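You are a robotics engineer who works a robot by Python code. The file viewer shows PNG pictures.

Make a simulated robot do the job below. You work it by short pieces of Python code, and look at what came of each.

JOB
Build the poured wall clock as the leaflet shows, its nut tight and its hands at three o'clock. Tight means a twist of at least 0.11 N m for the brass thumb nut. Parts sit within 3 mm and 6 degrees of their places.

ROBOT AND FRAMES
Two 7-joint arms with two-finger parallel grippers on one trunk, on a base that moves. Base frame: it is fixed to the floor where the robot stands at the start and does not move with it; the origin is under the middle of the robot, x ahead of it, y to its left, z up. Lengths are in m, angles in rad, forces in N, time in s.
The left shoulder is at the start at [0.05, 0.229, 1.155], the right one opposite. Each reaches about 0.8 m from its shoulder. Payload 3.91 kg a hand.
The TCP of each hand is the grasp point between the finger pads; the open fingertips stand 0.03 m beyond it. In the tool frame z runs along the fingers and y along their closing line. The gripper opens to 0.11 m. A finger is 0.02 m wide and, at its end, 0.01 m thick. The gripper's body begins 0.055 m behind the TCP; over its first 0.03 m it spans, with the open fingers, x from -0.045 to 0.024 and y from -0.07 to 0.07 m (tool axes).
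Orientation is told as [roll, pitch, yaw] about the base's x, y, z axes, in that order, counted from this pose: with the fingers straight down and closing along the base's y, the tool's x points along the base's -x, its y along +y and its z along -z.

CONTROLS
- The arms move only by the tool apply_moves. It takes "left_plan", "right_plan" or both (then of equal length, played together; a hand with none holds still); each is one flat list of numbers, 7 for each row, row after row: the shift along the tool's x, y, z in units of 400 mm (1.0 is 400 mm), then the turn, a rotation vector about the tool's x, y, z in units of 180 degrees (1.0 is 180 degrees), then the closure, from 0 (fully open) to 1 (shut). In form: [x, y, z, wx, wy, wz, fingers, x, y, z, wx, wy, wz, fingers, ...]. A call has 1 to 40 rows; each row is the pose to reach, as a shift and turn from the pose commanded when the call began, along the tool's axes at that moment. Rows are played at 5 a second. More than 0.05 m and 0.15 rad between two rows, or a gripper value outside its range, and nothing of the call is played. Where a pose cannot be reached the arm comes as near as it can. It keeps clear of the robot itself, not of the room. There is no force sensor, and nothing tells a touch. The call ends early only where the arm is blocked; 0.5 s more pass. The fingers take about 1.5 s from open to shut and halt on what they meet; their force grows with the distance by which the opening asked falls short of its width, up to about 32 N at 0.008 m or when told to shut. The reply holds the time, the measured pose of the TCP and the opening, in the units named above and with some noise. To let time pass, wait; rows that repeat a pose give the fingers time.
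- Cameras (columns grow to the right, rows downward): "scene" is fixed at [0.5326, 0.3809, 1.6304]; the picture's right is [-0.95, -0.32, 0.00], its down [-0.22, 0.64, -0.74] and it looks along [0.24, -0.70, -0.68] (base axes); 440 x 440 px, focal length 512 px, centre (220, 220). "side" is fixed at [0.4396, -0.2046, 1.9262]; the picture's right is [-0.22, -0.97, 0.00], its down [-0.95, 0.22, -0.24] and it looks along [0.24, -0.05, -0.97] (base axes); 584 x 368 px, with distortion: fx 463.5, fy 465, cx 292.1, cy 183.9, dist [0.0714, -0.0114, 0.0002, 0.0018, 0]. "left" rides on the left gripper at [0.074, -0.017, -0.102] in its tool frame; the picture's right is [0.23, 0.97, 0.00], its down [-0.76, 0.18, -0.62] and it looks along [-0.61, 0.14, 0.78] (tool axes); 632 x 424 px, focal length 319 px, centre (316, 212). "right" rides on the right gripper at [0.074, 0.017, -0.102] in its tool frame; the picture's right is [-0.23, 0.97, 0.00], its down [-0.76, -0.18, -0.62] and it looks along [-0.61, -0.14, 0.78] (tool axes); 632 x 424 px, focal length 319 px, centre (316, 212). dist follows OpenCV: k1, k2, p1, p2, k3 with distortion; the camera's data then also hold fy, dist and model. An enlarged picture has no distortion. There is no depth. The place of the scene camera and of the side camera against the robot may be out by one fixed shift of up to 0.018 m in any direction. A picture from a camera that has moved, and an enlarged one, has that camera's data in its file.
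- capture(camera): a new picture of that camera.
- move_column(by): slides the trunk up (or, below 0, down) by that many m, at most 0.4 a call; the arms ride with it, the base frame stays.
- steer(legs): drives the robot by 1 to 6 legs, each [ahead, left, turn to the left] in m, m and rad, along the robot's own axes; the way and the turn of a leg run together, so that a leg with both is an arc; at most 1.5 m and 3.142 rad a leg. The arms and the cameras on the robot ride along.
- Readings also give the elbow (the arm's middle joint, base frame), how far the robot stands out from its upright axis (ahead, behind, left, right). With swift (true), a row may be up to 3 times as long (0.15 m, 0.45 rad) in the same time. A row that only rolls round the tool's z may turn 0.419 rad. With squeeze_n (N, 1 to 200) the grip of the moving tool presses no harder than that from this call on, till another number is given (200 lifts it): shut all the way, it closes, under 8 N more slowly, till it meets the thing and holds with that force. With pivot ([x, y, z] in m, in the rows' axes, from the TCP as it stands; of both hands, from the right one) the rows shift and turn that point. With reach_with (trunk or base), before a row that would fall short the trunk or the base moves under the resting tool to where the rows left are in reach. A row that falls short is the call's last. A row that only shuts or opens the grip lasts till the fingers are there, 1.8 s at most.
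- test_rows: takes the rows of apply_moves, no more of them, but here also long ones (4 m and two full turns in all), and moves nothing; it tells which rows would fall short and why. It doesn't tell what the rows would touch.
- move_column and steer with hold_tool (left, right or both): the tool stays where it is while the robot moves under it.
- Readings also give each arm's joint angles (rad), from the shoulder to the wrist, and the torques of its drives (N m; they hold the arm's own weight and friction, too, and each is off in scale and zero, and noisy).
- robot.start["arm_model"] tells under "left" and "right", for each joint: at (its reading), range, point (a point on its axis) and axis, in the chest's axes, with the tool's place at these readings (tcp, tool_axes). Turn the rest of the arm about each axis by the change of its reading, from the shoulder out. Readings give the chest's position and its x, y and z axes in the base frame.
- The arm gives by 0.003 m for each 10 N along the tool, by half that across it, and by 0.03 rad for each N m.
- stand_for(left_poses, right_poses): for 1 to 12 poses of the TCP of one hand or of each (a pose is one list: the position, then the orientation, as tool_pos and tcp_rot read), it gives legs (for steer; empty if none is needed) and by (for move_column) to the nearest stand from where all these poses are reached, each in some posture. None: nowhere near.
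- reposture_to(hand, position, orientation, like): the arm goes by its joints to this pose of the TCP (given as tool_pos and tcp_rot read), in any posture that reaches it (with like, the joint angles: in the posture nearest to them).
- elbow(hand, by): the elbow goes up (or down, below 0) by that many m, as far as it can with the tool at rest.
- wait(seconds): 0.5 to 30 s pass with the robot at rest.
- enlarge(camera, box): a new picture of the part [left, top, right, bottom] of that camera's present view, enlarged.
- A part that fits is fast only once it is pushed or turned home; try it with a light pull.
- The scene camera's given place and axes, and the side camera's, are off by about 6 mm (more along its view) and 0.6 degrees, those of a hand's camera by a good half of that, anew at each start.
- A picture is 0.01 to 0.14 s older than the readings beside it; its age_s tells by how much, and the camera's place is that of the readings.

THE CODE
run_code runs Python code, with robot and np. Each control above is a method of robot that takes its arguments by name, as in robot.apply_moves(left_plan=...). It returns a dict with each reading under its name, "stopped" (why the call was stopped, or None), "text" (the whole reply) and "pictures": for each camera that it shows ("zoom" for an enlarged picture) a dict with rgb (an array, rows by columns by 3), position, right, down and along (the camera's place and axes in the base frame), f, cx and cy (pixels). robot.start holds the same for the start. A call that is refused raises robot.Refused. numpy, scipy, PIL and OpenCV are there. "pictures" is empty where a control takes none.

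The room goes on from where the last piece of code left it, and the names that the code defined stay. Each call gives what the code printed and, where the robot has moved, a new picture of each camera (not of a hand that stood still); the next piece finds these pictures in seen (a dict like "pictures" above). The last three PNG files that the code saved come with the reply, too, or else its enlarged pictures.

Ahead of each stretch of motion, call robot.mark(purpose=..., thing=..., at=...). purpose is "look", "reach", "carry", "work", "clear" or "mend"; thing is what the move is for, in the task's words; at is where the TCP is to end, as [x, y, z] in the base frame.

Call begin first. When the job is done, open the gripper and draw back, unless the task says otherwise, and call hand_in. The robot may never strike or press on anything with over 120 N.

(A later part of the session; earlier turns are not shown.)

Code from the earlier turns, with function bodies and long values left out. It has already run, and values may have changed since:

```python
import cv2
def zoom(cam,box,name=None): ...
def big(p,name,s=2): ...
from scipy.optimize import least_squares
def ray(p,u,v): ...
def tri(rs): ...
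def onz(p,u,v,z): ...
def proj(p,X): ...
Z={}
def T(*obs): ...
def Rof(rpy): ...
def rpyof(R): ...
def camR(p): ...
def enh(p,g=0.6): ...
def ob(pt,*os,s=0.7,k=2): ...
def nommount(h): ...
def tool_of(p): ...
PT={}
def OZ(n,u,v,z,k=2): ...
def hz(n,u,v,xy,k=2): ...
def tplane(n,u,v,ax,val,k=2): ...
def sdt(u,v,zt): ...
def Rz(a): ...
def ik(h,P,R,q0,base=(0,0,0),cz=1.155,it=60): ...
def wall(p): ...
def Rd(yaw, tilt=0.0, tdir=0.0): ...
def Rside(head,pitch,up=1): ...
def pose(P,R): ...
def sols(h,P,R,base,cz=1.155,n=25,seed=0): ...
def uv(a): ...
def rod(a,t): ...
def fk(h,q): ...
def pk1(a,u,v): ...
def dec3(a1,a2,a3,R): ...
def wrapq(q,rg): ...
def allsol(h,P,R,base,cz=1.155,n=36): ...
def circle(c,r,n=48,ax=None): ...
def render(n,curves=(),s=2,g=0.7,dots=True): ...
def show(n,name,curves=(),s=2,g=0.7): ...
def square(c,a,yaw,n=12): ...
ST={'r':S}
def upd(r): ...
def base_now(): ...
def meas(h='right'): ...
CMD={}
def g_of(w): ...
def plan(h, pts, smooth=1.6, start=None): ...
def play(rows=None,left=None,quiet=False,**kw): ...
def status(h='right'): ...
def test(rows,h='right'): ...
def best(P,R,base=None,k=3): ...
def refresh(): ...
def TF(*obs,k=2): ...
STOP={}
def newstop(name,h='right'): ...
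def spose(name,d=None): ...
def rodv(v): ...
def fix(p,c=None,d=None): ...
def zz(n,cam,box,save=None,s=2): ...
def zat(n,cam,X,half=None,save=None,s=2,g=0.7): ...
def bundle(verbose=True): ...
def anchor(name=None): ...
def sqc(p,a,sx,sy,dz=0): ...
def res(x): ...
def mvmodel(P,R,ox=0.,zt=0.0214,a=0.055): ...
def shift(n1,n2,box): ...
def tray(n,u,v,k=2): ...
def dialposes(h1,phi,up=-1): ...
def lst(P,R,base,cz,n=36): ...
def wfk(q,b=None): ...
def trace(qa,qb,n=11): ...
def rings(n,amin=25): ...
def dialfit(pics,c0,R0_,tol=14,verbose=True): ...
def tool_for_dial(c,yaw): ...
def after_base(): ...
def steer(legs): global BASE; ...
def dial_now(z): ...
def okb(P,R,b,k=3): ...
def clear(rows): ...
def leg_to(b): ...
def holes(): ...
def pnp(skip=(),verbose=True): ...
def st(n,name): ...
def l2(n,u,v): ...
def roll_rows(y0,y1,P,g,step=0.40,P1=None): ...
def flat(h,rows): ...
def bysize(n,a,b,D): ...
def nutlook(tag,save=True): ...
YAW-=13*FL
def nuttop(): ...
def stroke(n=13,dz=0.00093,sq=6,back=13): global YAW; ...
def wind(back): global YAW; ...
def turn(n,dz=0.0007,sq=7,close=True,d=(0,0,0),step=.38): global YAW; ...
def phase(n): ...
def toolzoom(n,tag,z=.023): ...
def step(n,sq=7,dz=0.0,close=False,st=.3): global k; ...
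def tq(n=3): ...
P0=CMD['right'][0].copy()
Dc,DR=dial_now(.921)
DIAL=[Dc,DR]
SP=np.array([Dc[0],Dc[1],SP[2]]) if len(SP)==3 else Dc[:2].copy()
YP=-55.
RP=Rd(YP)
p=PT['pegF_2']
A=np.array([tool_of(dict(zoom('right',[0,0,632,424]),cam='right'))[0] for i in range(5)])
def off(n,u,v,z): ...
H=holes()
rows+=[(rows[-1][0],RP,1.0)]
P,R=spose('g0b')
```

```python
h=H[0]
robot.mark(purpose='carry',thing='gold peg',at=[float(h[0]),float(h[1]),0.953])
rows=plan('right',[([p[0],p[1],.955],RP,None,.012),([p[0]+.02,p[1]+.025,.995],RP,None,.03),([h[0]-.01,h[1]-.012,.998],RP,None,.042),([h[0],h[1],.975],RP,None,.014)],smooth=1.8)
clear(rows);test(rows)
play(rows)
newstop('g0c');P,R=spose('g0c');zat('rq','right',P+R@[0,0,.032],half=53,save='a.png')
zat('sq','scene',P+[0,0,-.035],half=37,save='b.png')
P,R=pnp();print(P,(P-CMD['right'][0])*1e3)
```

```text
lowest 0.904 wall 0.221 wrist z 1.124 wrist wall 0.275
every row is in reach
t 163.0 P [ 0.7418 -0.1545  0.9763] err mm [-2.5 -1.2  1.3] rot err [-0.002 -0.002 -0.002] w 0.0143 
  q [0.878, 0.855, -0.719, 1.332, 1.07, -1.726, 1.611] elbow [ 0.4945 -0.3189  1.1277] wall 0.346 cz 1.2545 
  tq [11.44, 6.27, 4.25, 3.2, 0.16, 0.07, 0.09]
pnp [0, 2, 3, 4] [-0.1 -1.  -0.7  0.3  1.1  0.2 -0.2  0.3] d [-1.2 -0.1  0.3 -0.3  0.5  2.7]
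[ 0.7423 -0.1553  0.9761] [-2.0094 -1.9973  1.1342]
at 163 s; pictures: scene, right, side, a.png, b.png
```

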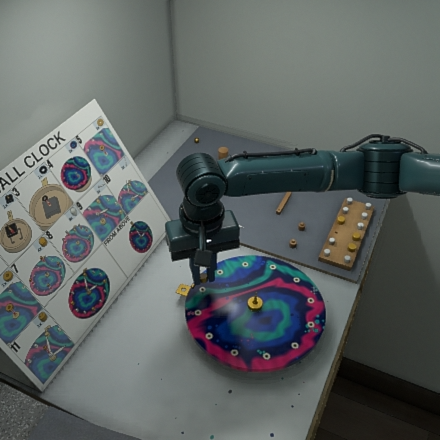

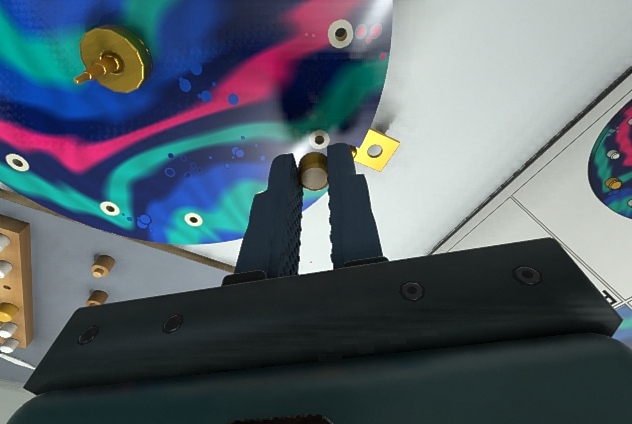

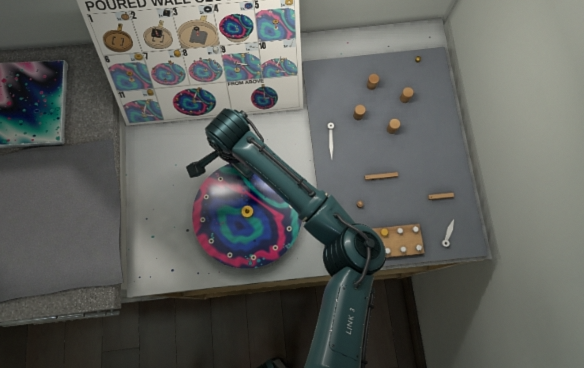

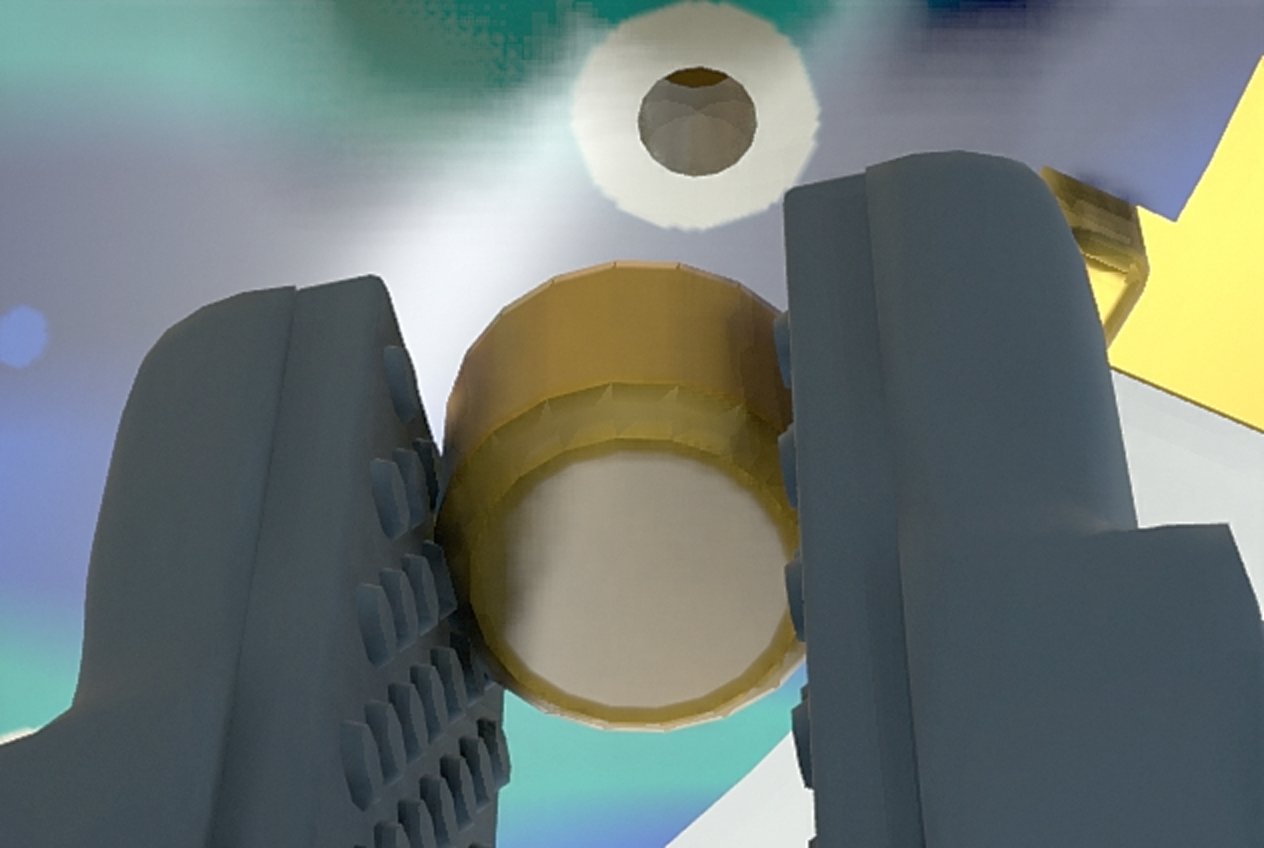

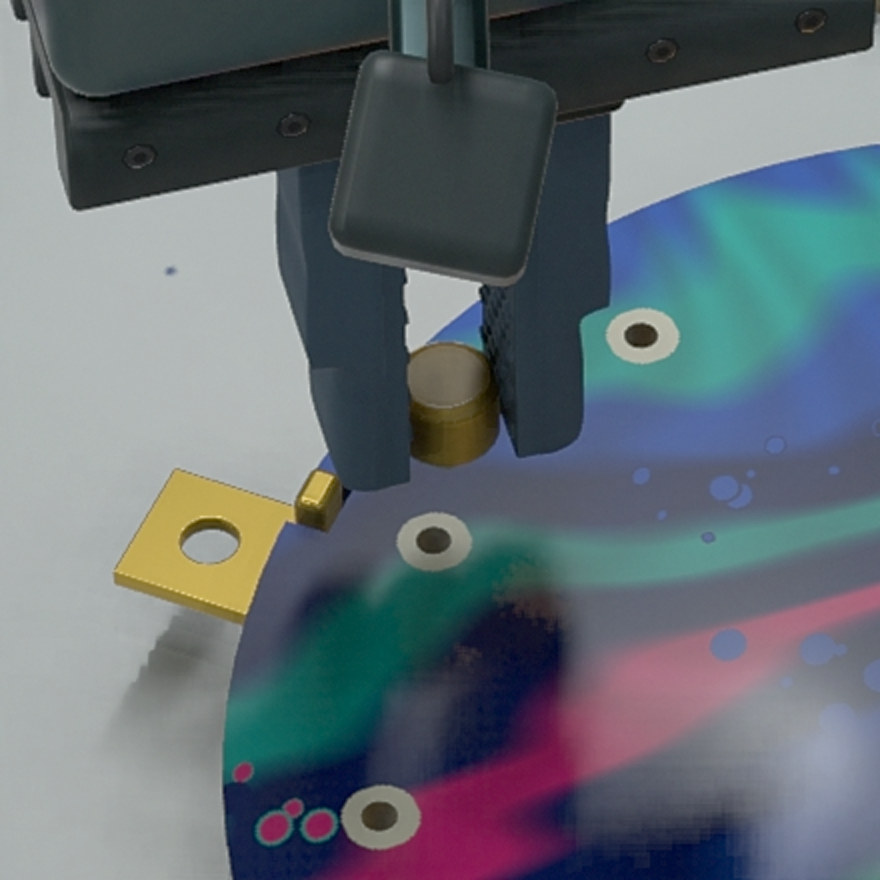

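```python
def edges(n,F,C,r,th,Rb,span=.0007,outer=True):
    # strongest colour edge across a circle (centre C, radius r, axes Rb) at the angles th
    a=cv2.GaussianBlur(Z[n]['rgb'].astype(np.float32),(0,0),.8);rs=np.arange(-span,span,.00002);out=[]
    for t in th:
        d=Rb@np.array([np.cos(t),np.sin(t),0]);u=proj(F,C+np.outer(r+rs,d))
        if (u<2).any() or (u[:,0]>a.shape[1]-2).any() or (u[:,1]>a.shape[0]-2).any(): out.append((np.nan,np.nan,0));continue
        v=cv2.remap(a,(u[:,0]-.5).astype(np.float32)[None],(u[:,1]-.5).astype(np.float32)[None],cv2.INTER_LINEAR)[0]
        g=np.linalg.norm(np.gradient(cv2.GaussianBlur(v[None],(0,0),1.5)[0],axis=0),axis=1)
        pk=[j for j in range(1,len(g)-1) if g[j]>=g[j-1] and g[j]>=g[j+1] and g[j]>.55*g.max()]
        j=(pk[-1] if outer else max(pk,key=lambda j:g[j])) if pk else g.argmax();out.append((*u[j],g[j]))
    return np.array(out)
def onplane(F,u,C,nrm):
    o,d=ray(F,u[0],u[1]);return o+d*((C-o)@nrm)/(d@nrm)
def cylfit(n,Cb,r,h,Rb,free,amax=55,spans=(.0012,.0005,.0003),verbose=True):
    # upright cylinder: bottom centre Cb, radius r, height h; Rb: axes with z up. free: indices of [x,y,z,r,h]
    F=fix(Z[n]);v=Rb.T@(F['position']-Cb);az=np.arctan2(v[1],v[0]);x=np.array([0,0,0,r,h],float);T=np.radians(np.arange(-amax,amax+1,3.))
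    for sp in spans:
        C=Cb+Rb@x[:3];e0=edges(n,F,C,x[3],az+T,Rb,sp);e1=edges(n,F,C+Rb[:,2]*x[4],x[3],az+np.pi+T,Rb,sp)
        e0=e0[e0[:,2]>0];e1=e1[e1[:,2]>0]
        def f(y):
            z=x.copy();z[free]=y;C=Cb+Rb@z[:3];C1=C+Rb[:,2]*z[4]
            return np.array([np.linalg.norm(onplane(F,u,C,Rb[:,2])-C)-z[3] for u in e0]+[np.linalg.norm(onplane(F,u,C1,Rb[:,2])-C1)-z[3] for u in e1])/.00006
        s=least_squares(f,x[free],x_scale=.001,loss='cauchy',jac=lambda y:np.stack([(f(y+e*1e-5)-f(y-e*1e-5))/2e-5 for e in np.eye(len(y))],1));x[free]=s.x
    if verbose: print(n,'cyl',np.round(x*1e3,2),'inl',int((np.abs(s.fun)<2).sum()),'/',len(s.fun))
    return Cb+Rb@x[:3],x[3],x[4]
Cb,rg,hg=cylfit('rp',np.array([p[0],p[1],.8990]),.008,.009,np.eye(3),[0,1,3,4],amax=80)
print(Cb)
show('rp','a.png',[circle(Cb,rg),circle(Cb+[0,0,hg],rg)])
Pg,Rg=spose('g0b');t=Rg.T@(Cb-Pg);print('in hand by grasp pose',t*1e3)
P,R=spose('g0c');Ru=R@np.diag([1,-1,-1])
C1,_,_=cylfit('rq',P+R@t,rg,hg,Ru,[0,1]);print(R.T@(C1-P)*1e3)
C2,_,_=cylfit('rq',P+R@t,rg,hg,Ru,[0,1,2]);print(R.T@(C2-P)*1e3)
show('rq','b.png',[circle(C1,rg),circle(C1+[0,0,hg],rg),circle(H[0],.0025),circle(H[0],.0057)])
print('lug',TF(('rq',1100,240),('sq',318,490)),PT['lug2'])
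```

```text
rp cyl [-0.87  1.74  0.    7.92 13.7 ] inl 89 / 108
[ 0.5464 -0.395   0.899 ]
in hand by grasp pose [ 0.9019  0.4128 33.7588]
rq cyl [ 0.09 -0.01  0.    7.92 13.7 ] inl 48 / 74
[ 0.9939  0.4189 33.7588]
rq cyl [ 1.01 -0.18  1.35  7.92 13.7 ] inl 50 / 74
[ 1.9104  0.592  32.4049]
lug (array([ 0.7587, -0.1444,  0.9369]), [0.0003, 0.0003]) [ 0.7633 -0.137   0.9271]
at 163 s; pictures: a.png, b.png
```

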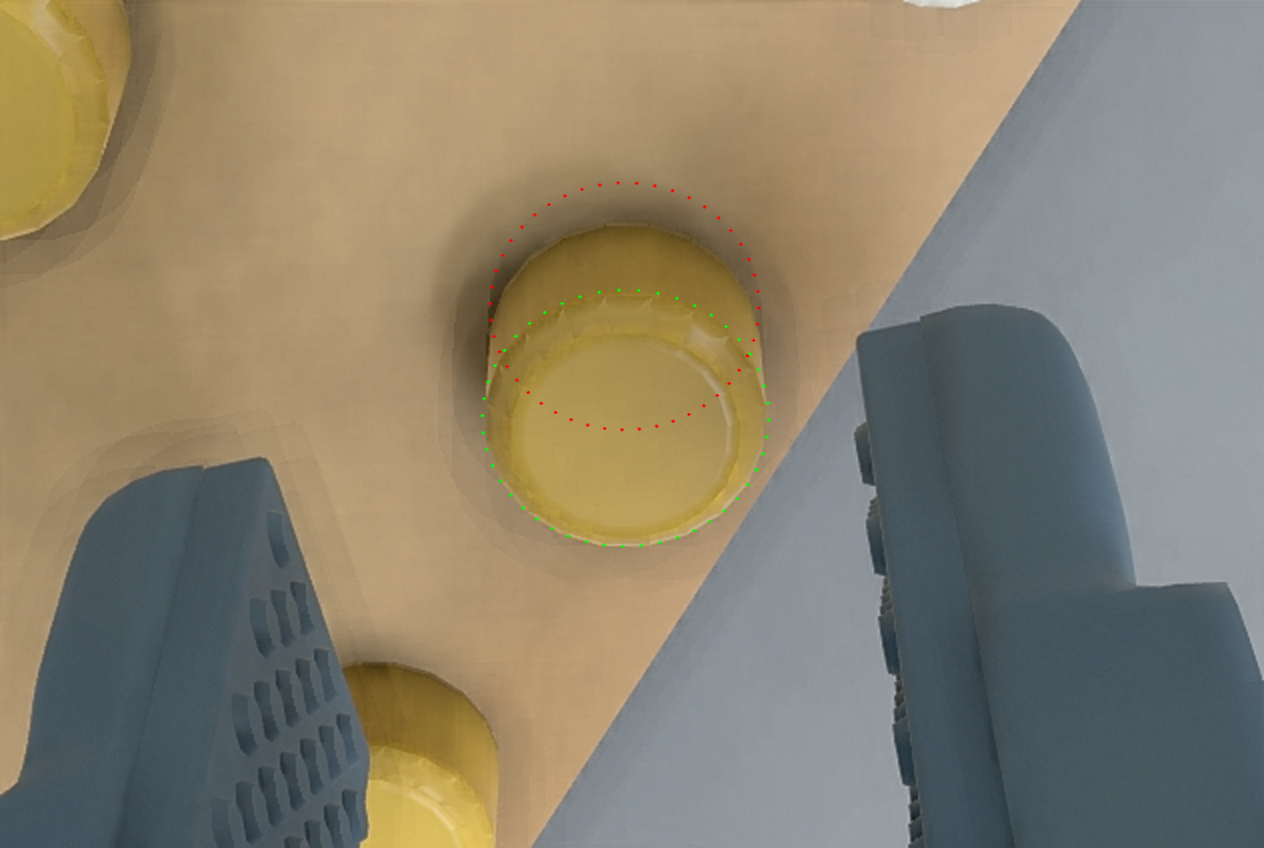

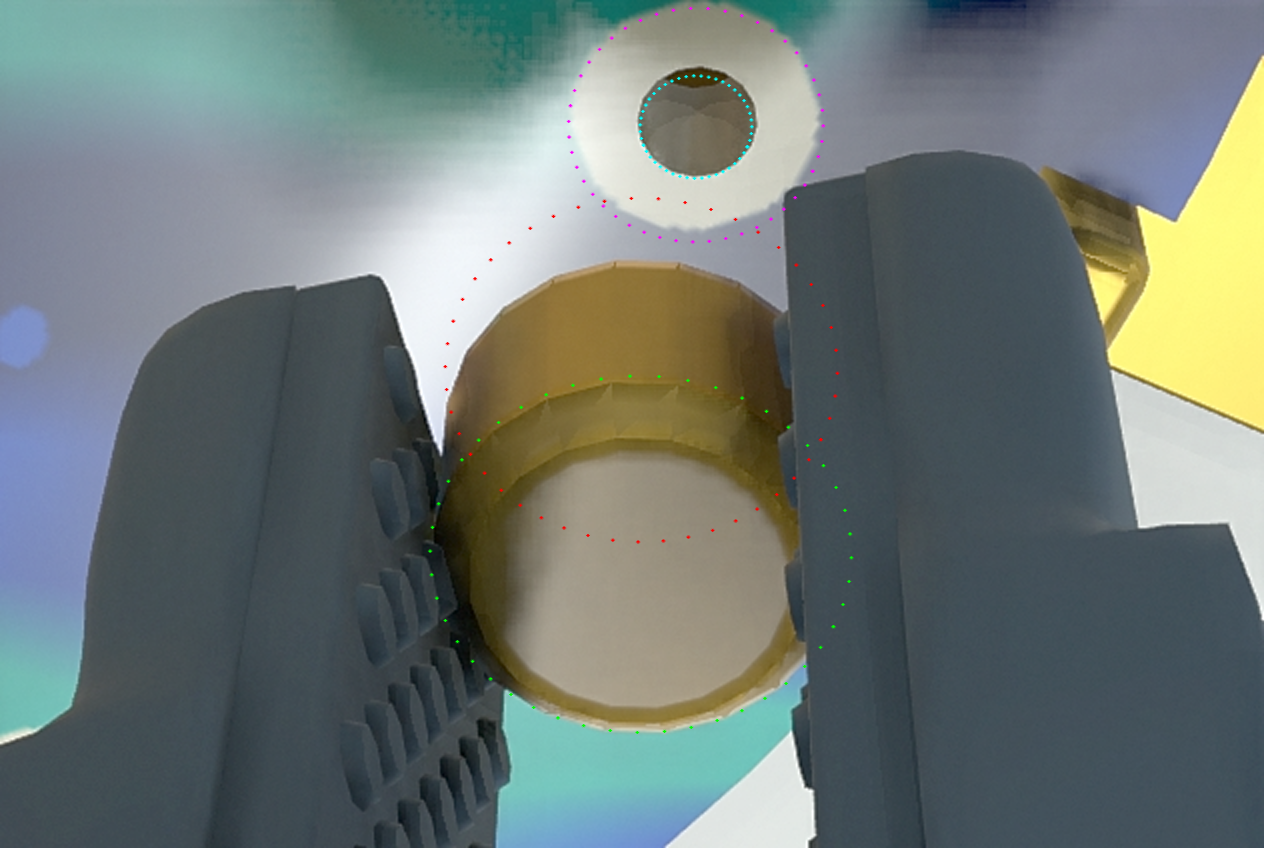

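```python
F=fix(Z['rp']);v=F['position']-p;v[2]=0;v/=np.linalg.norm(v)
print('bottom',hz('rp',628,224,(p+v*.0079)[:2]),'shoulder near',hz('rp',628,297,(p+v*.0079)[:2]),'far',hz('rp',626,546,(p-v*.0079)[:2]))
Cb,rg,hg=cylfit('rp',np.array([p[0],p[1],.8998]),.0079,.009,np.eye(3),[0,1,3,4],amax=80,spans=(.0005,.0003,.0002))
print(Cb-p)
show('rp','a.png',[circle(Cb,rg),circle(Cb+[0,0,hg],rg)])
def rect(n,C,half=.009,res=.00005,Rb=np.eye(3),F=None):
    F=F or fix(Z[n]);s=np.arange(-half,half+res/2,res);X,Y=np.meshgrid(s,s);u=proj(F,C+X[...,None]*Rb[:,0]+Y[...,None]*Rb[:,1])-.5
    return cv2.remap(Z[n]['rgb'],u[...,0].astype(np.float32),u[...,1].astype(np.float32),cv2.INTER_LINEAR),s
RH=.0026
def holefit(n,C,rng=.003):
    a,s=rect(n,C,.0052+rng,.0001);b=a.astype(np.float32).min(2);t=np.arange(-52,53)*.0001;rr=np.hypot(*np.meshgrid(t,t))
    K=((rr>RH+.0002)&(rr<.005)).astype(np.float32);K/=K.sum();K2=((rr<RH-.0002)&(rr>RH-.0012)).astype(np.float32);K2/=K2.sum()
    m=cv2.matchTemplate(b,K-K2,cv2.TM_CCORR);j,i=np.unravel_index(m.argmax(),m.shape)
    if m.max()<25: return None
    c=C+[s[i+52],s[j+52],0];F=fix(Z[n]);r=RH;th=np.radians(np.arange(0,360,6.))
    for sp in (.0007,.0003):
        e=edges(n,F,c,r,th,np.eye(3),sp);e=e[e[:,2]>0]
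        if len(e)<30: return None
        X=np.array([onplane(F,u,C,np.array([0,0,1.])) for u in e])[:,:2]
        o=least_squares(lambda y:(np.linalg.norm(X-y[:2],axis=1)-y[2])/.00004,[c[0],c[1],r],loss='cauchy',x_scale=.001,jac=lambda y:np.c_[-(X-y[:2])/np.linalg.norm(X-y[:2],axis=1)[:,None],-np.ones(len(X))]/.00004)
        c=np.array([o.x[0],o.x[1],C[2]]);r=o.x[2]
    inl=int((np.abs(o.fun)<2).sum())
    if inl<30 or abs(r-RH)>.00025: return None
    return proj(F,c),r,inl
def pnp2(skip=(),verbose=True,extra=()):
    st=ST['stop'];H=holes();M=[]
    full=fix(dict(cam='right',stop=st,f=319.4,cx=316.,cy=212.));p=proj(full,H);camz=(H-full['position'])@full['along']
    for i in range(12):
        if i in skip or camz[i]<0.05 or not(8<p[i,0]<624 and 8<p[i,1]<(305-0.14*p[i,0])): continue
        n='_p%d'%i;zat(n,'right',H[i],half=53);o=holefit(n,H[i])
        if o: M.append((n,H[i],o[0],i,o[1],o[2]))
    M+=list(extra)
    def f(d): return np.concatenate([(proj(fix(Z[m[0]],None,d),m[1])-m[2])/1.0 for m in M]+[d/np.array([.0015,.0015,.0005,.0012,.0012,.003])])
    r=least_squares(f,np.zeros(6),x_scale=.001,loss='soft_l1',jac=lambda d:np.stack([(f(d+e*1e-4)-f(d-e*1e-4))/2e-4 for e in np.eye(6)],1));STOP[st]['d']=r.x
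    if verbose: print('pnp',[(m[3],round(m[4]*1e3,2),m[5]) for m in M],np.round(r.fun[:-6],1),'d',np.round(r.x*1e3,1))
    return spose(st)
P,R=pnp2();print((P-CMD['right'][0])*1e3)
Pg,Rg=spose('g0b');t=Rg.T@(Cb-Pg);print('in hand by grasp pose',t*1e3,[np.round((STOP['g0b'][k]-STOP['g0b']['cmd'][0])*1e3,1) for k in ('P1','P2')])
Ru=R@np.diag([1,-1,-1])
C1,_,_=cylfit('rq',P+R@t,rg,hg,Ru,[0,1]);print(R.T@(C1-P)*1e3)
C2,_,_=cylfit('rq',C1,rg,hg,Ru,[0,1,2],spans=(.0003,));print(R.T@(C2-P)*1e3)
C3,_,_=cylfit('rq',C1,rg,hg,Ru,[0,1,3,4],spans=(.0003,));print(R.T@(C3-P)*1e3)
show('rq','b.png',[circle(C1,rg),circle(C1+[0,0,hg],rg),circle(H[0],.0026),circle(H[0],.0057)])
```

```text
bottom [ 0.5443 -0.3894  0.9002] shoulder near [ 0.5443 -0.3894  0.9095] far [ 0.5502 -0.4041  0.9094]
rp cyl [-0.17  0.06  0.    7.84 10.04] inl 101 / 108
[-0.0002  0.0001 -0.0095]
pnp [(0, np.float64(2.65), 60), (2, np.float64(2.63), 60), (3, np.float64(2.63), 60), (4, np.float64(2.64), 59), (11, np.float64(2.66), 57)] [ 0.  -0.6  0.3 -0.6  0.   0.  -0.5  0.4  0.1  0.5] d [-1.1 -0.5  0.  -0.   1.4 -0.3]
[-1.853  -2.4255  0.9011]
in hand by grasp pose [-0.8817  0.028  32.9622] [array([-1.6,  0.6,  1.9]), array([-0. ,  1. ,  2.6])]
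rq cyl [-0.24  0.12  0.    7.84 10.04] inl 65 / 74
[-1.1236 -0.0925 32.9622]
rq cyl [-0.31  0.05 -0.52  7.84 10.04] inl 67 / 74
[-1.4373 -0.1472 33.4796]
rq cyl [-0.09  0.    0.    7.88  9.8 ] inl 66 / 74
[-1.2105 -0.0946 32.9622]
at 163 s; pictures: a.png, b.png
```

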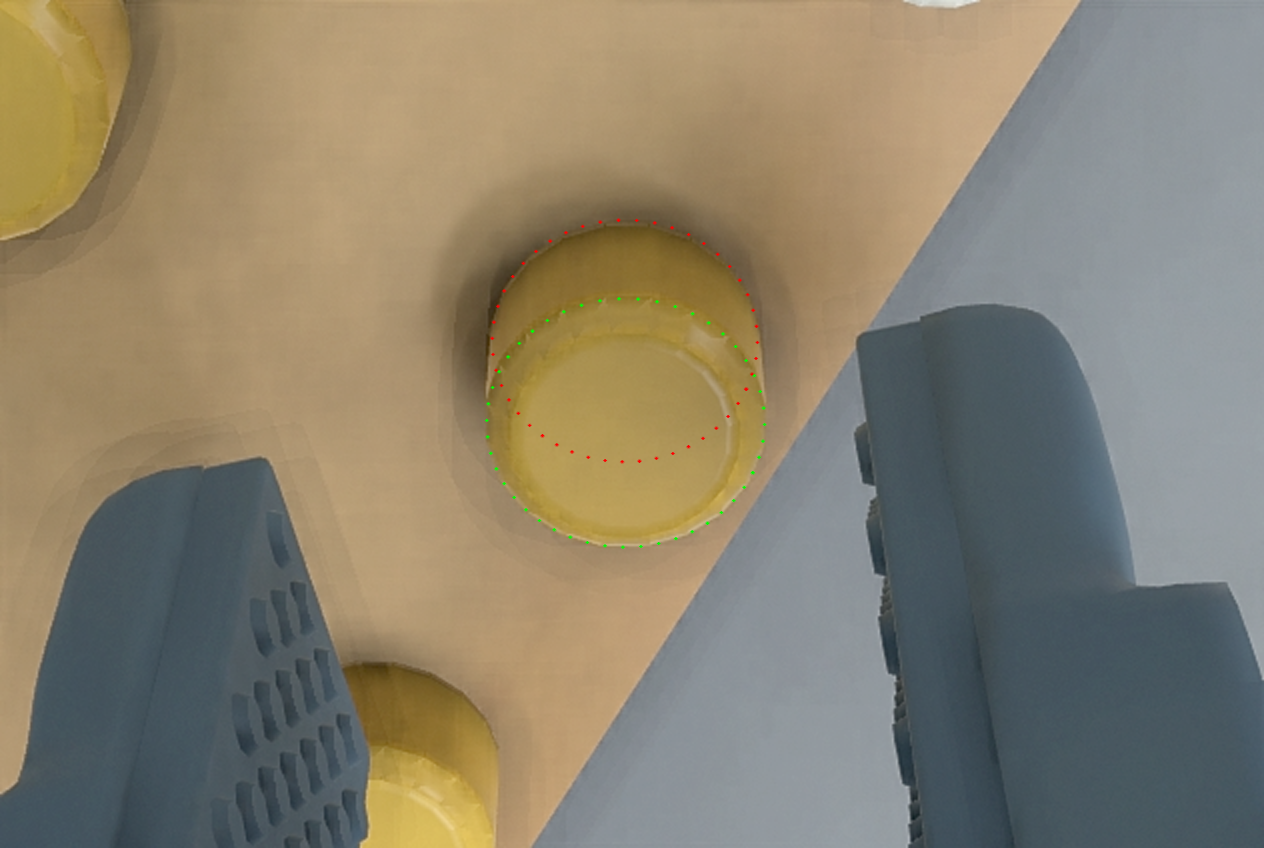

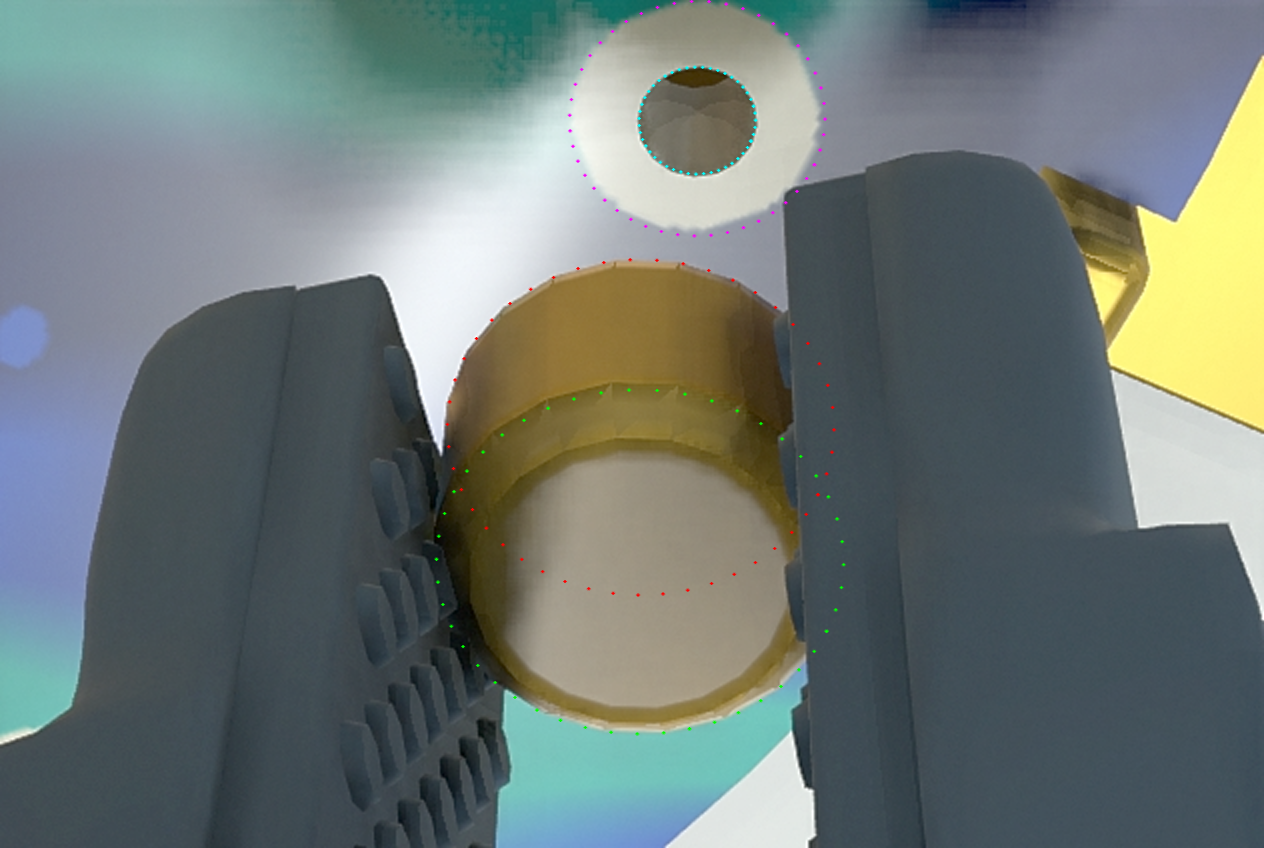

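```python
def cyl2(ns,Cb,r,h,spans=(.001,.0005,.0003),amax=80):
    x=np.r_[Cb,r,h];T=np.radians(np.arange(-amax,amax+1,4.));I=np.eye(3);Fs={n:fix(Z[n]) for n in ns}
    for sp in spans:
        E=[]
        for n in ns:
            F=Fs[n];v=F['position']-x[:3];az=np.arctan2(v[1],v[0])
            for top,a in ((0,az),(1,az+np.pi)):
                e=edges(n,F,x[:3]+[0,0,top*x[4]],x[3],a+T,I,sp,outer=False);E+=[(F,top,u) for u in e if u[2]>0]
        f=lambda y:np.array([np.linalg.norm(onplane(F,u,y[:3]+[0,0,top*y[4]],I[2])[:2]-y[:2])-y[3] for F,top,u in E])/.00012
        s=least_squares(f,x,x_scale=.001,loss='cauchy',jac=lambda y:np.stack([(f(y+e*1e-5)-f(y-e*1e-5))/2e-5 for e in np.eye(5)],1));x=s.x
    return x,int((np.abs(s.fun)<2).sum()),len(s.fun)
zat('tS','scene',PT['pegF_3']+[-.02,0,0],half=37);zat('tD','side',PT['pegF_3']+[-.02,0,0],half=49)
cur=[]
for n,r_ in (('pegF_3',.0079),('pegN_2',.0079),('pegF_4',.0060),('pegN_3',.0060),('pegN_4',.0060),('pegF_5',.0060)):
    q=PT[n];x,a,b=cyl2(['tS','tD'],np.array([q[0],q[1],.8992]),r_,.0094);print(n,np.round((x[:2]-q[:2])*1e3,2),np.round(x[2:]*1e3,2),a,b)
    cur+=[circle(x[:3],x[3]),circle(x[:3]+[0,0,x[4]],x[3])]
show('tS','a.png',cur);show('tD','b.png',cur)
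```

```text
pegF_3 [-0.42 -0.34] [899.89   7.73   9.81] 156 164
pegN_2 [-0.52  0.03] [900.3    7.93   9.42] 149 164
pegF_4 [-0.35 -0.63] [899.8    5.88   9.63] 164 164
pegN_3 [-0.04 -0.07] [899.78   5.84   9.74] 162 164
pegN_4 [-0.11 -0.53] [899.8    5.81   9.75] 161 164
pegF_5 [-0.51 -0.6 ] [899.67   5.85   9.74] 160 164
at 163 s; pictures: a.png, b.png
```

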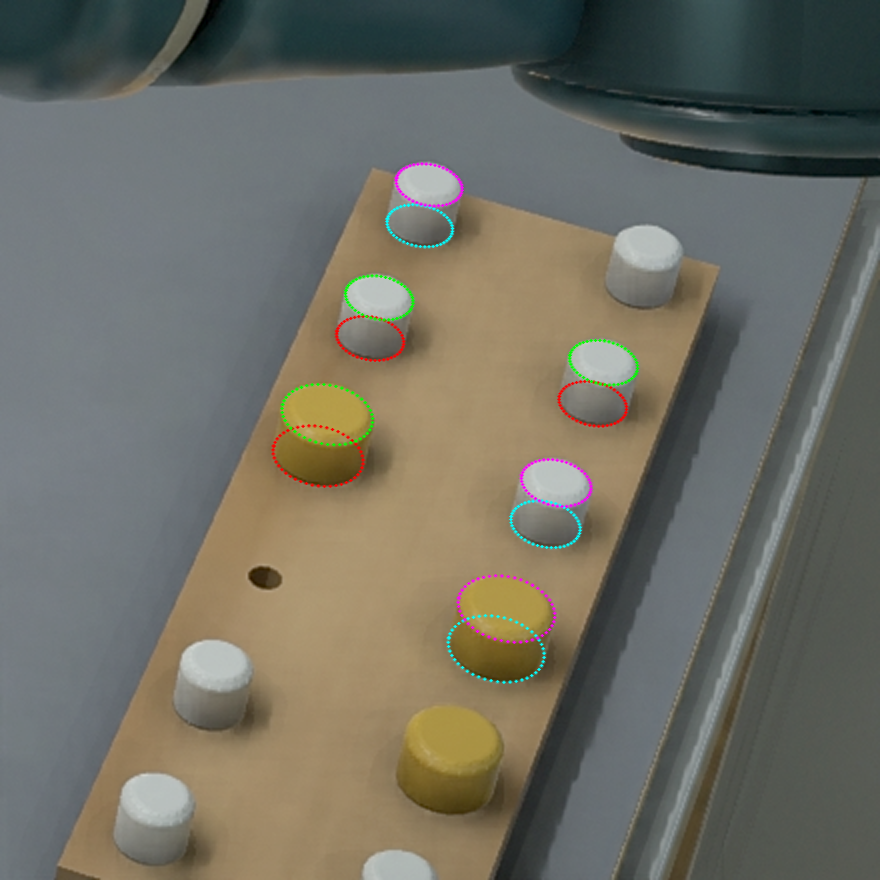

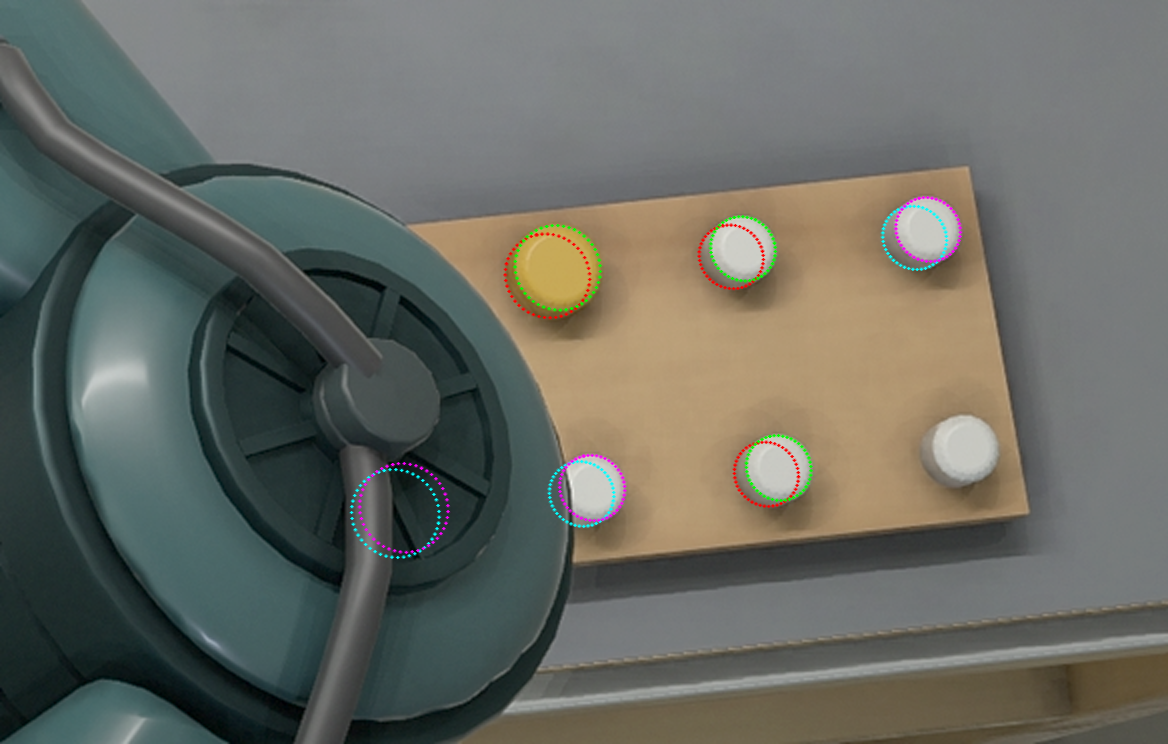

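```python
PEG={'g':(.00786,.0098),'w':(.00592,.0098)};ZT=.8998;ZD=DIAL[0][2]
for n in list(PT):
    if n.startswith('peg'): PT[n]=PT[n]+np.array([-.0003,-.0003,0])
t=np.array([-.0012,-.0001,.0331]);R1=Rd(-15)
tgt=H[0]-R1@t;print(tgt)
rows=plan('right',[(tgt+[0,0,.014],R1,None,.01,.2),(tgt+[0,0,.008],R1,None,.005)],smooth=1.)
play(rows)
def look(tag,i,t,kind,skip=(),free=[0,1],img=True):
    newstop(tag);P,R=pnp2(skip);zat('rq','right',P+R@[0,0,.030],half=53);r,hh=PEG[kind];Ru=R@np.diag([1,-1,-1])
    C,_,_=cylfit('rq',P+R@t,r,hh,Ru,free,amax=50,spans=(.0008,.0004,.0002));t2=R.T@(C-P);e=C-holes()[i]
    print('TCP-cmd',np.round((P-CMD['right'][0])*1e3,2),'in hand',np.round(t2*1e3,2),'peg-hole',np.round(e*1e3,2))
    if img: show('rq','a.png',[circle(C,r),circle(C+[0,0,hh],r),circle(holes()[i],.0026),circle(holes()[i],.0056)])
    return t2,e
t2,e=look('g0d',0,t,'g')
zat('sq','scene',H[0],half=37,save='b.png')
```

```text
[ 0.7431 -0.1529  0.9539]
Traceback (most recent call last):
  File "code108", line 7, in <module>
    play(rows)
    ~~~~^^^^^^
  File "code23", line 40, in play
    r=upd(robot.apply_moves(**{h+'_plan':flat(h,v[i:i+40]) for h,v in pl.items()},**kw))
          ~~~~~~~~~~~~~~~~~^^^^^^^^^^^^^^^^^^^^^^^^^^^^^^^^^^^^^^^^^^^^^^^^^^^^^^^^^^^^
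Refused: row 4 steps farther than a row can; nothing moved
at 163 s; pictures: scene, side
```

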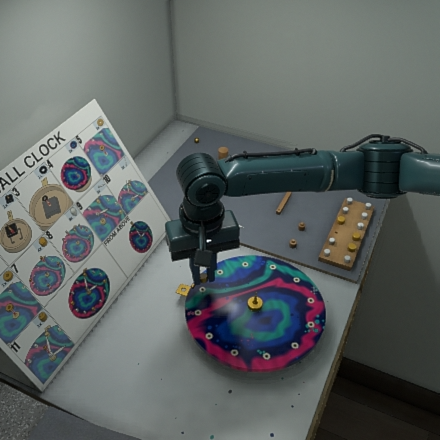

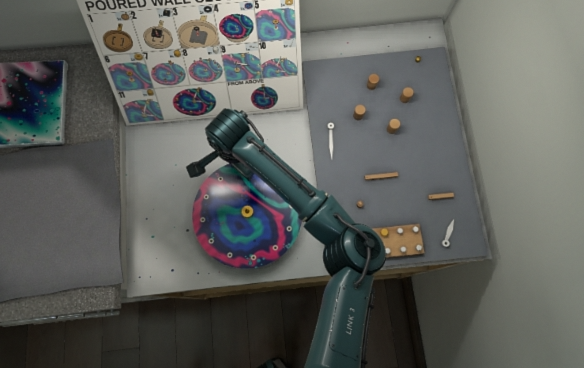

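```python
rows=plan('right',[(tgt+[0,0,.014],R1,None,.01,.14),(tgt+[0,0,.008],R1,None,.005)],smooth=1.)
play(rows)
def look(tag,i,t,kind,skip=(),free=[0,1],img=True):
    newstop(tag);P,R=pnp2(skip);zat('rq','right',P+R@[0,0,.030],half=53);r,hh=PEG[kind];Ru=R@np.diag([1,-1,-1])
    C,_,_=cylfit('rq',P+R@t,r,hh,Ru,free,amax=50,spans=(.0008,.0004,.0002));t2=R.T@(C-P);e=C-holes()[i]
    print('TCP-cmd',np.round((P-CMD['right'][0])*1e3,2),'in hand',np.round(t2*1e3,2),'peg-hole',np.round(e*1e3,2))
    if img: show('rq','a.png',[circle(C,r),circle(C+[0,0,hh],r),circle(holes()[i],.0026),circle(holes()[i],.0056)])
    return t2,e
t2,e=look('g0d',0,t,'g',skip=(0,))
zat('sq','scene',H[0],half=37,save='b.png')
```

```text
t 164.9 P [ 0.7421 -0.1552  0.9628] err mm [-1.  -2.3  0.9] rot err [-0.005 -0.002 -0.003] w 0.0143 
  q [0.908, 0.881, -0.82, 1.319, 1.124, -1.66, 0.929] elbow [ 0.4941 -0.3235  1.1359] wall 0.341 cz 1.2547 
  tq [12.34, 5.13, 4.2, 2.65, 0.07, -0.02, 0.07]
pnp [(1, np.float64(2.64), 60), (2, np.float64(2.63), 60), (11, np.float64(2.65), 57)] [ 0.7 -0.5 -0.5  0.4 -0.1  0. ] d [-1.6 -0.4  0.1 -0.3  0.3  1.3]
rq cyl [-0.08  0.02  0.    7.86  9.8 ] inl 67 / 68
TCP-cmd [-1.86 -2.6   1.42] in hand [-1.28 -0.12 33.1 ] peg-hole [-1.75 -2.82  9.42]
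at 165 s; pictures: scene, right, side, a.png, b.png
```

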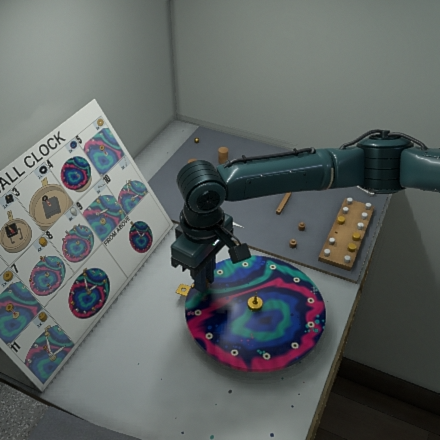

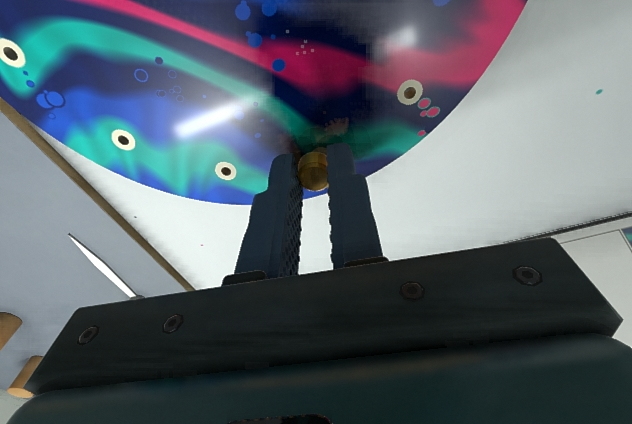

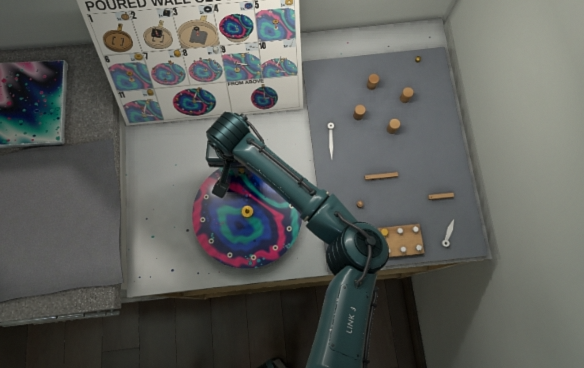

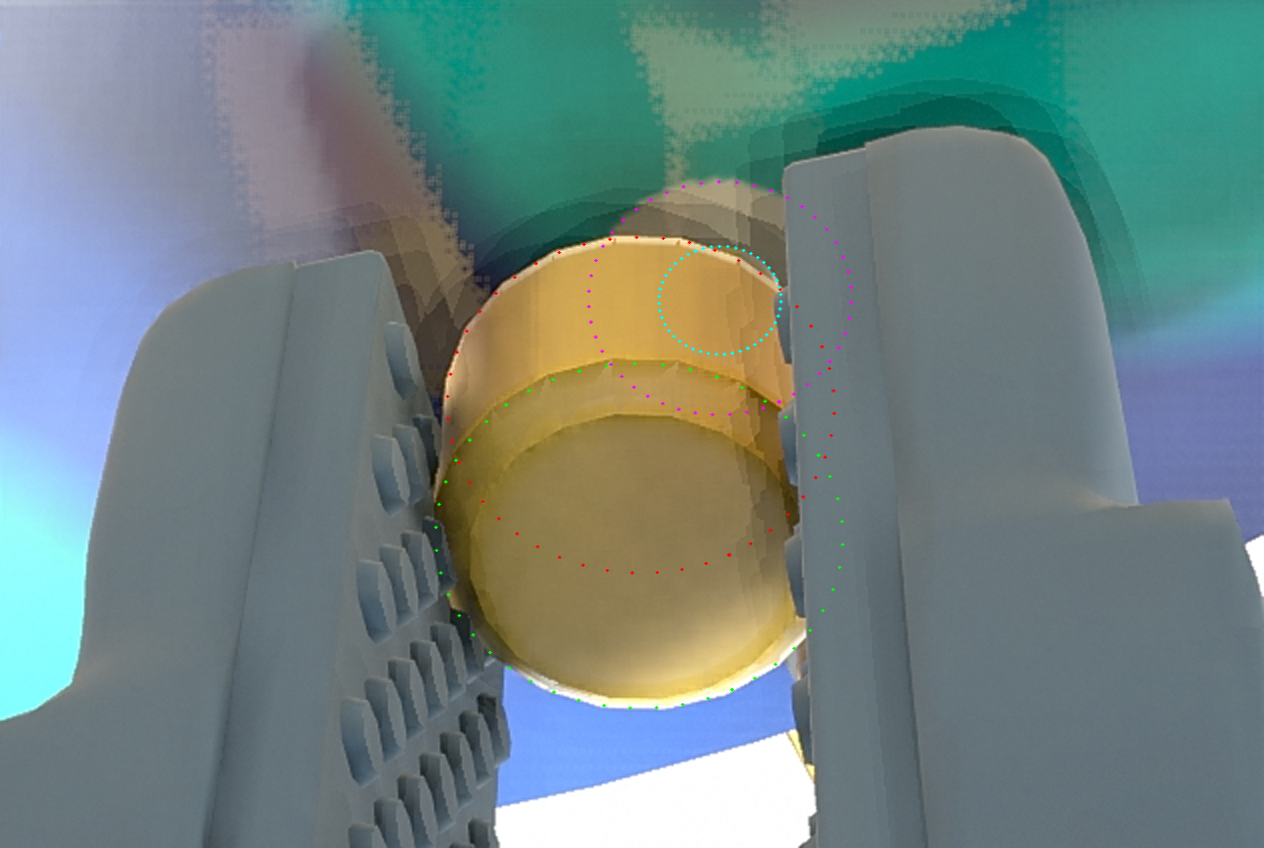

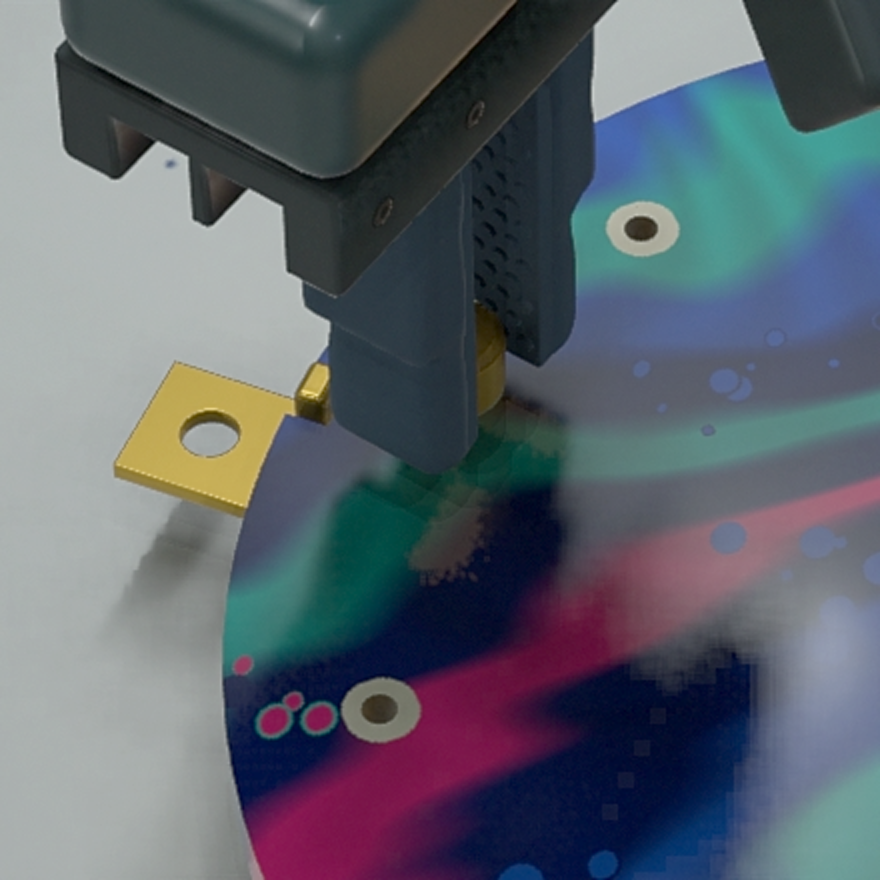

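```python
P0=CMD['right'][0].copy();R1=CMD['right'][1]
P1=P0+[-e[0],-e[1],-.002]
play([(P0+[-e[0],-e[1],-.0005],R1,1.0),(P1,R1,1.0)])
t2,e=look('g0e',0,t2,'g',skip=(0,))
```

```text
t 165.6 P [ 0.7438 -0.1516  0.9625] err mm [-1.1 -1.5  2.6] rot err [-0.005 -0.002 -0.003] w 0.0143 
  q [0.913, 0.867, -0.824, 1.307, 1.117, -1.658, 0.93] elbow [ 0.494  -0.3207  1.134 ] wall 0.344 cz 1.2547 
  tq [12.35, 5.13, 4.22, 2.62, 0.11, 0.06, 0.03]
pnp [(1, np.float64(2.64), 60), (2, np.float64(2.63), 60), (11, np.float64(2.65), 57)] [ 0.7 -0.5 -0.5  0.4 -0.1  0.1] d [-1.9 -0.3  0.2 -0.3  0.3  0.8]
rq cyl [-0.   -0.01  0.    7.86  9.8 ] inl 68 / 68
TCP-cmd [-2.07 -1.75  2.15] in hand [-1.28 -0.12 33.1 ] peg-hole [-0.21  0.85  8.15]
at 166 s; pictures: scene, right, side, a.png
```

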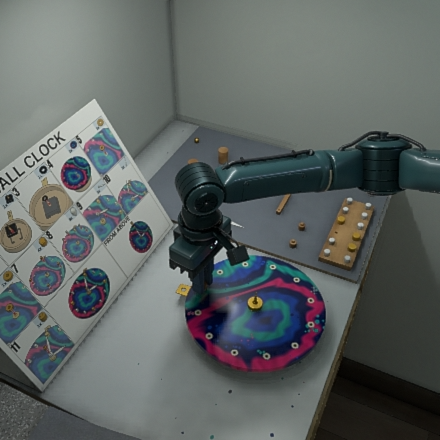

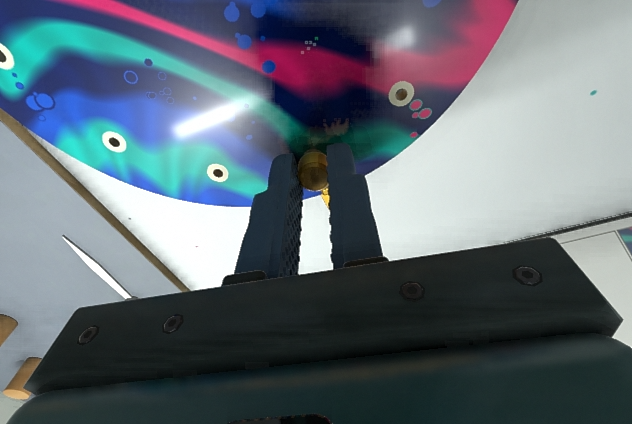

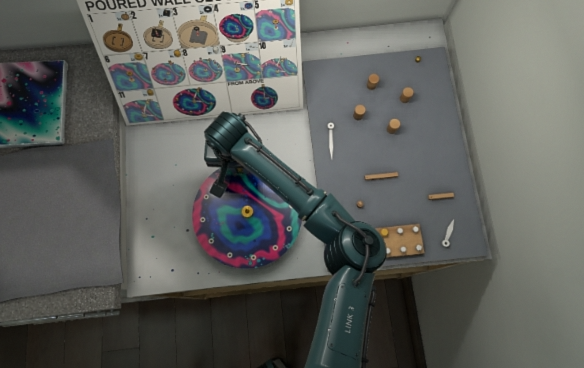

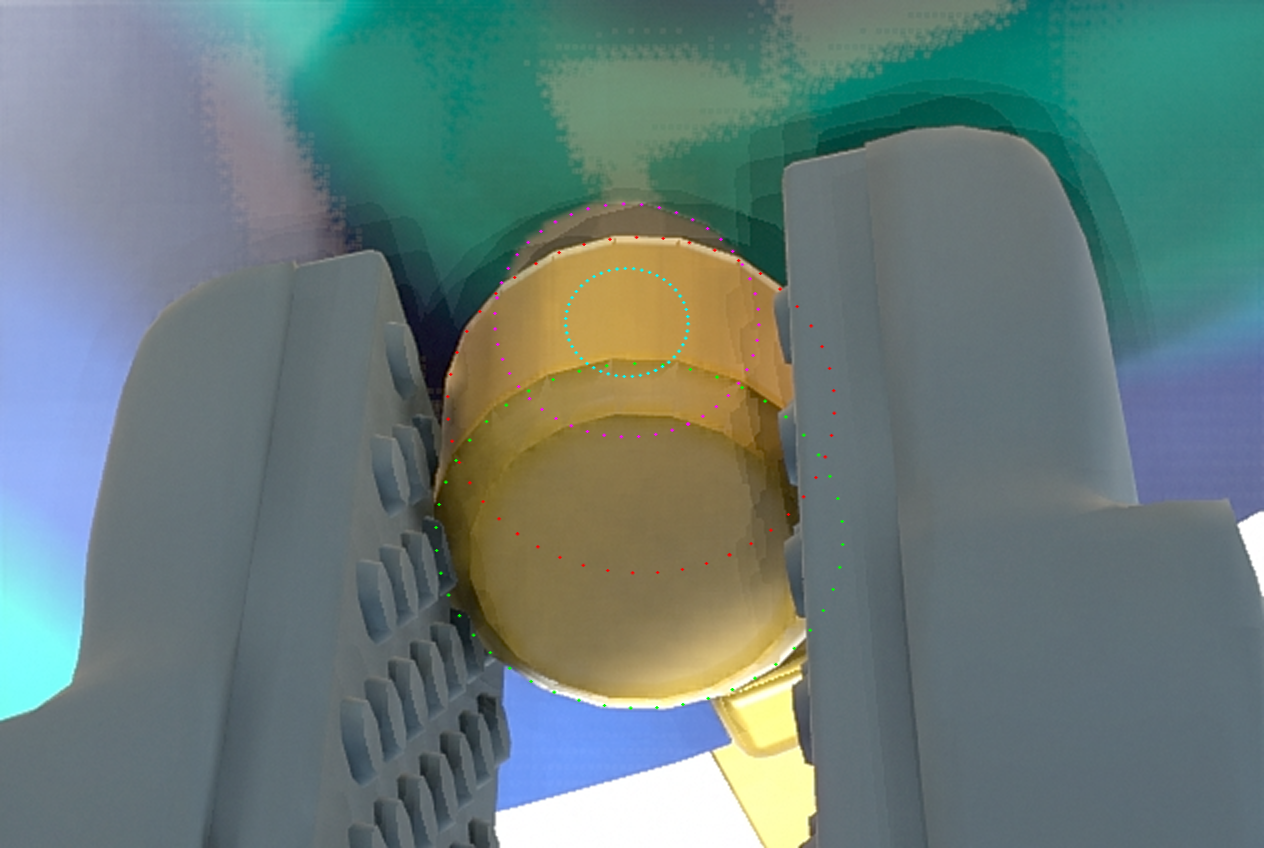

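```python
P0=CMD['right'][0].copy()
play([(P0+[.0001,-.0004,-.002],R1,1.0),(P0+[.0001,-.0004,-.004],R1,1.0)])
t2,e=look('g0f',0,t2,'g',skip=(0,))
```

```text
t 166.2 P [ 0.7444 -0.1529  0.9593] err mm [-0.6 -2.4  3.4] rot err [-0.004 -0.002 -0.003] w 0.0143 
  q [0.906, 0.869, -0.824, 1.307, 1.114, -1.649, 0.93] elbow [ 0.4951 -0.3235  1.1339] wall 0.341 cz 1.2548 
  tq [9.28, 5.13, 3.21, 2.59, 0.39, -0.26, 0.07]
pnp [(1, np.float64(2.64), 60), (2, np.float64(2.63), 60), (11, np.float64(2.65), 56)] [ 0.6 -0.3 -0.4  0.  -0.1  0.2] d [-1.9 -0.6  0.  -0.   0.2 -4. ]
rq cyl [-0.01 -0.    0.    7.86  9.8 ] inl 67 / 68
TCP-cmd [-1.85 -2.5   3.51] in hand [-1.29 -0.11 33.1 ] peg-hole [ 0.22 -0.28  5.52]
at 166 s; pictures: scene, side, a.png
```

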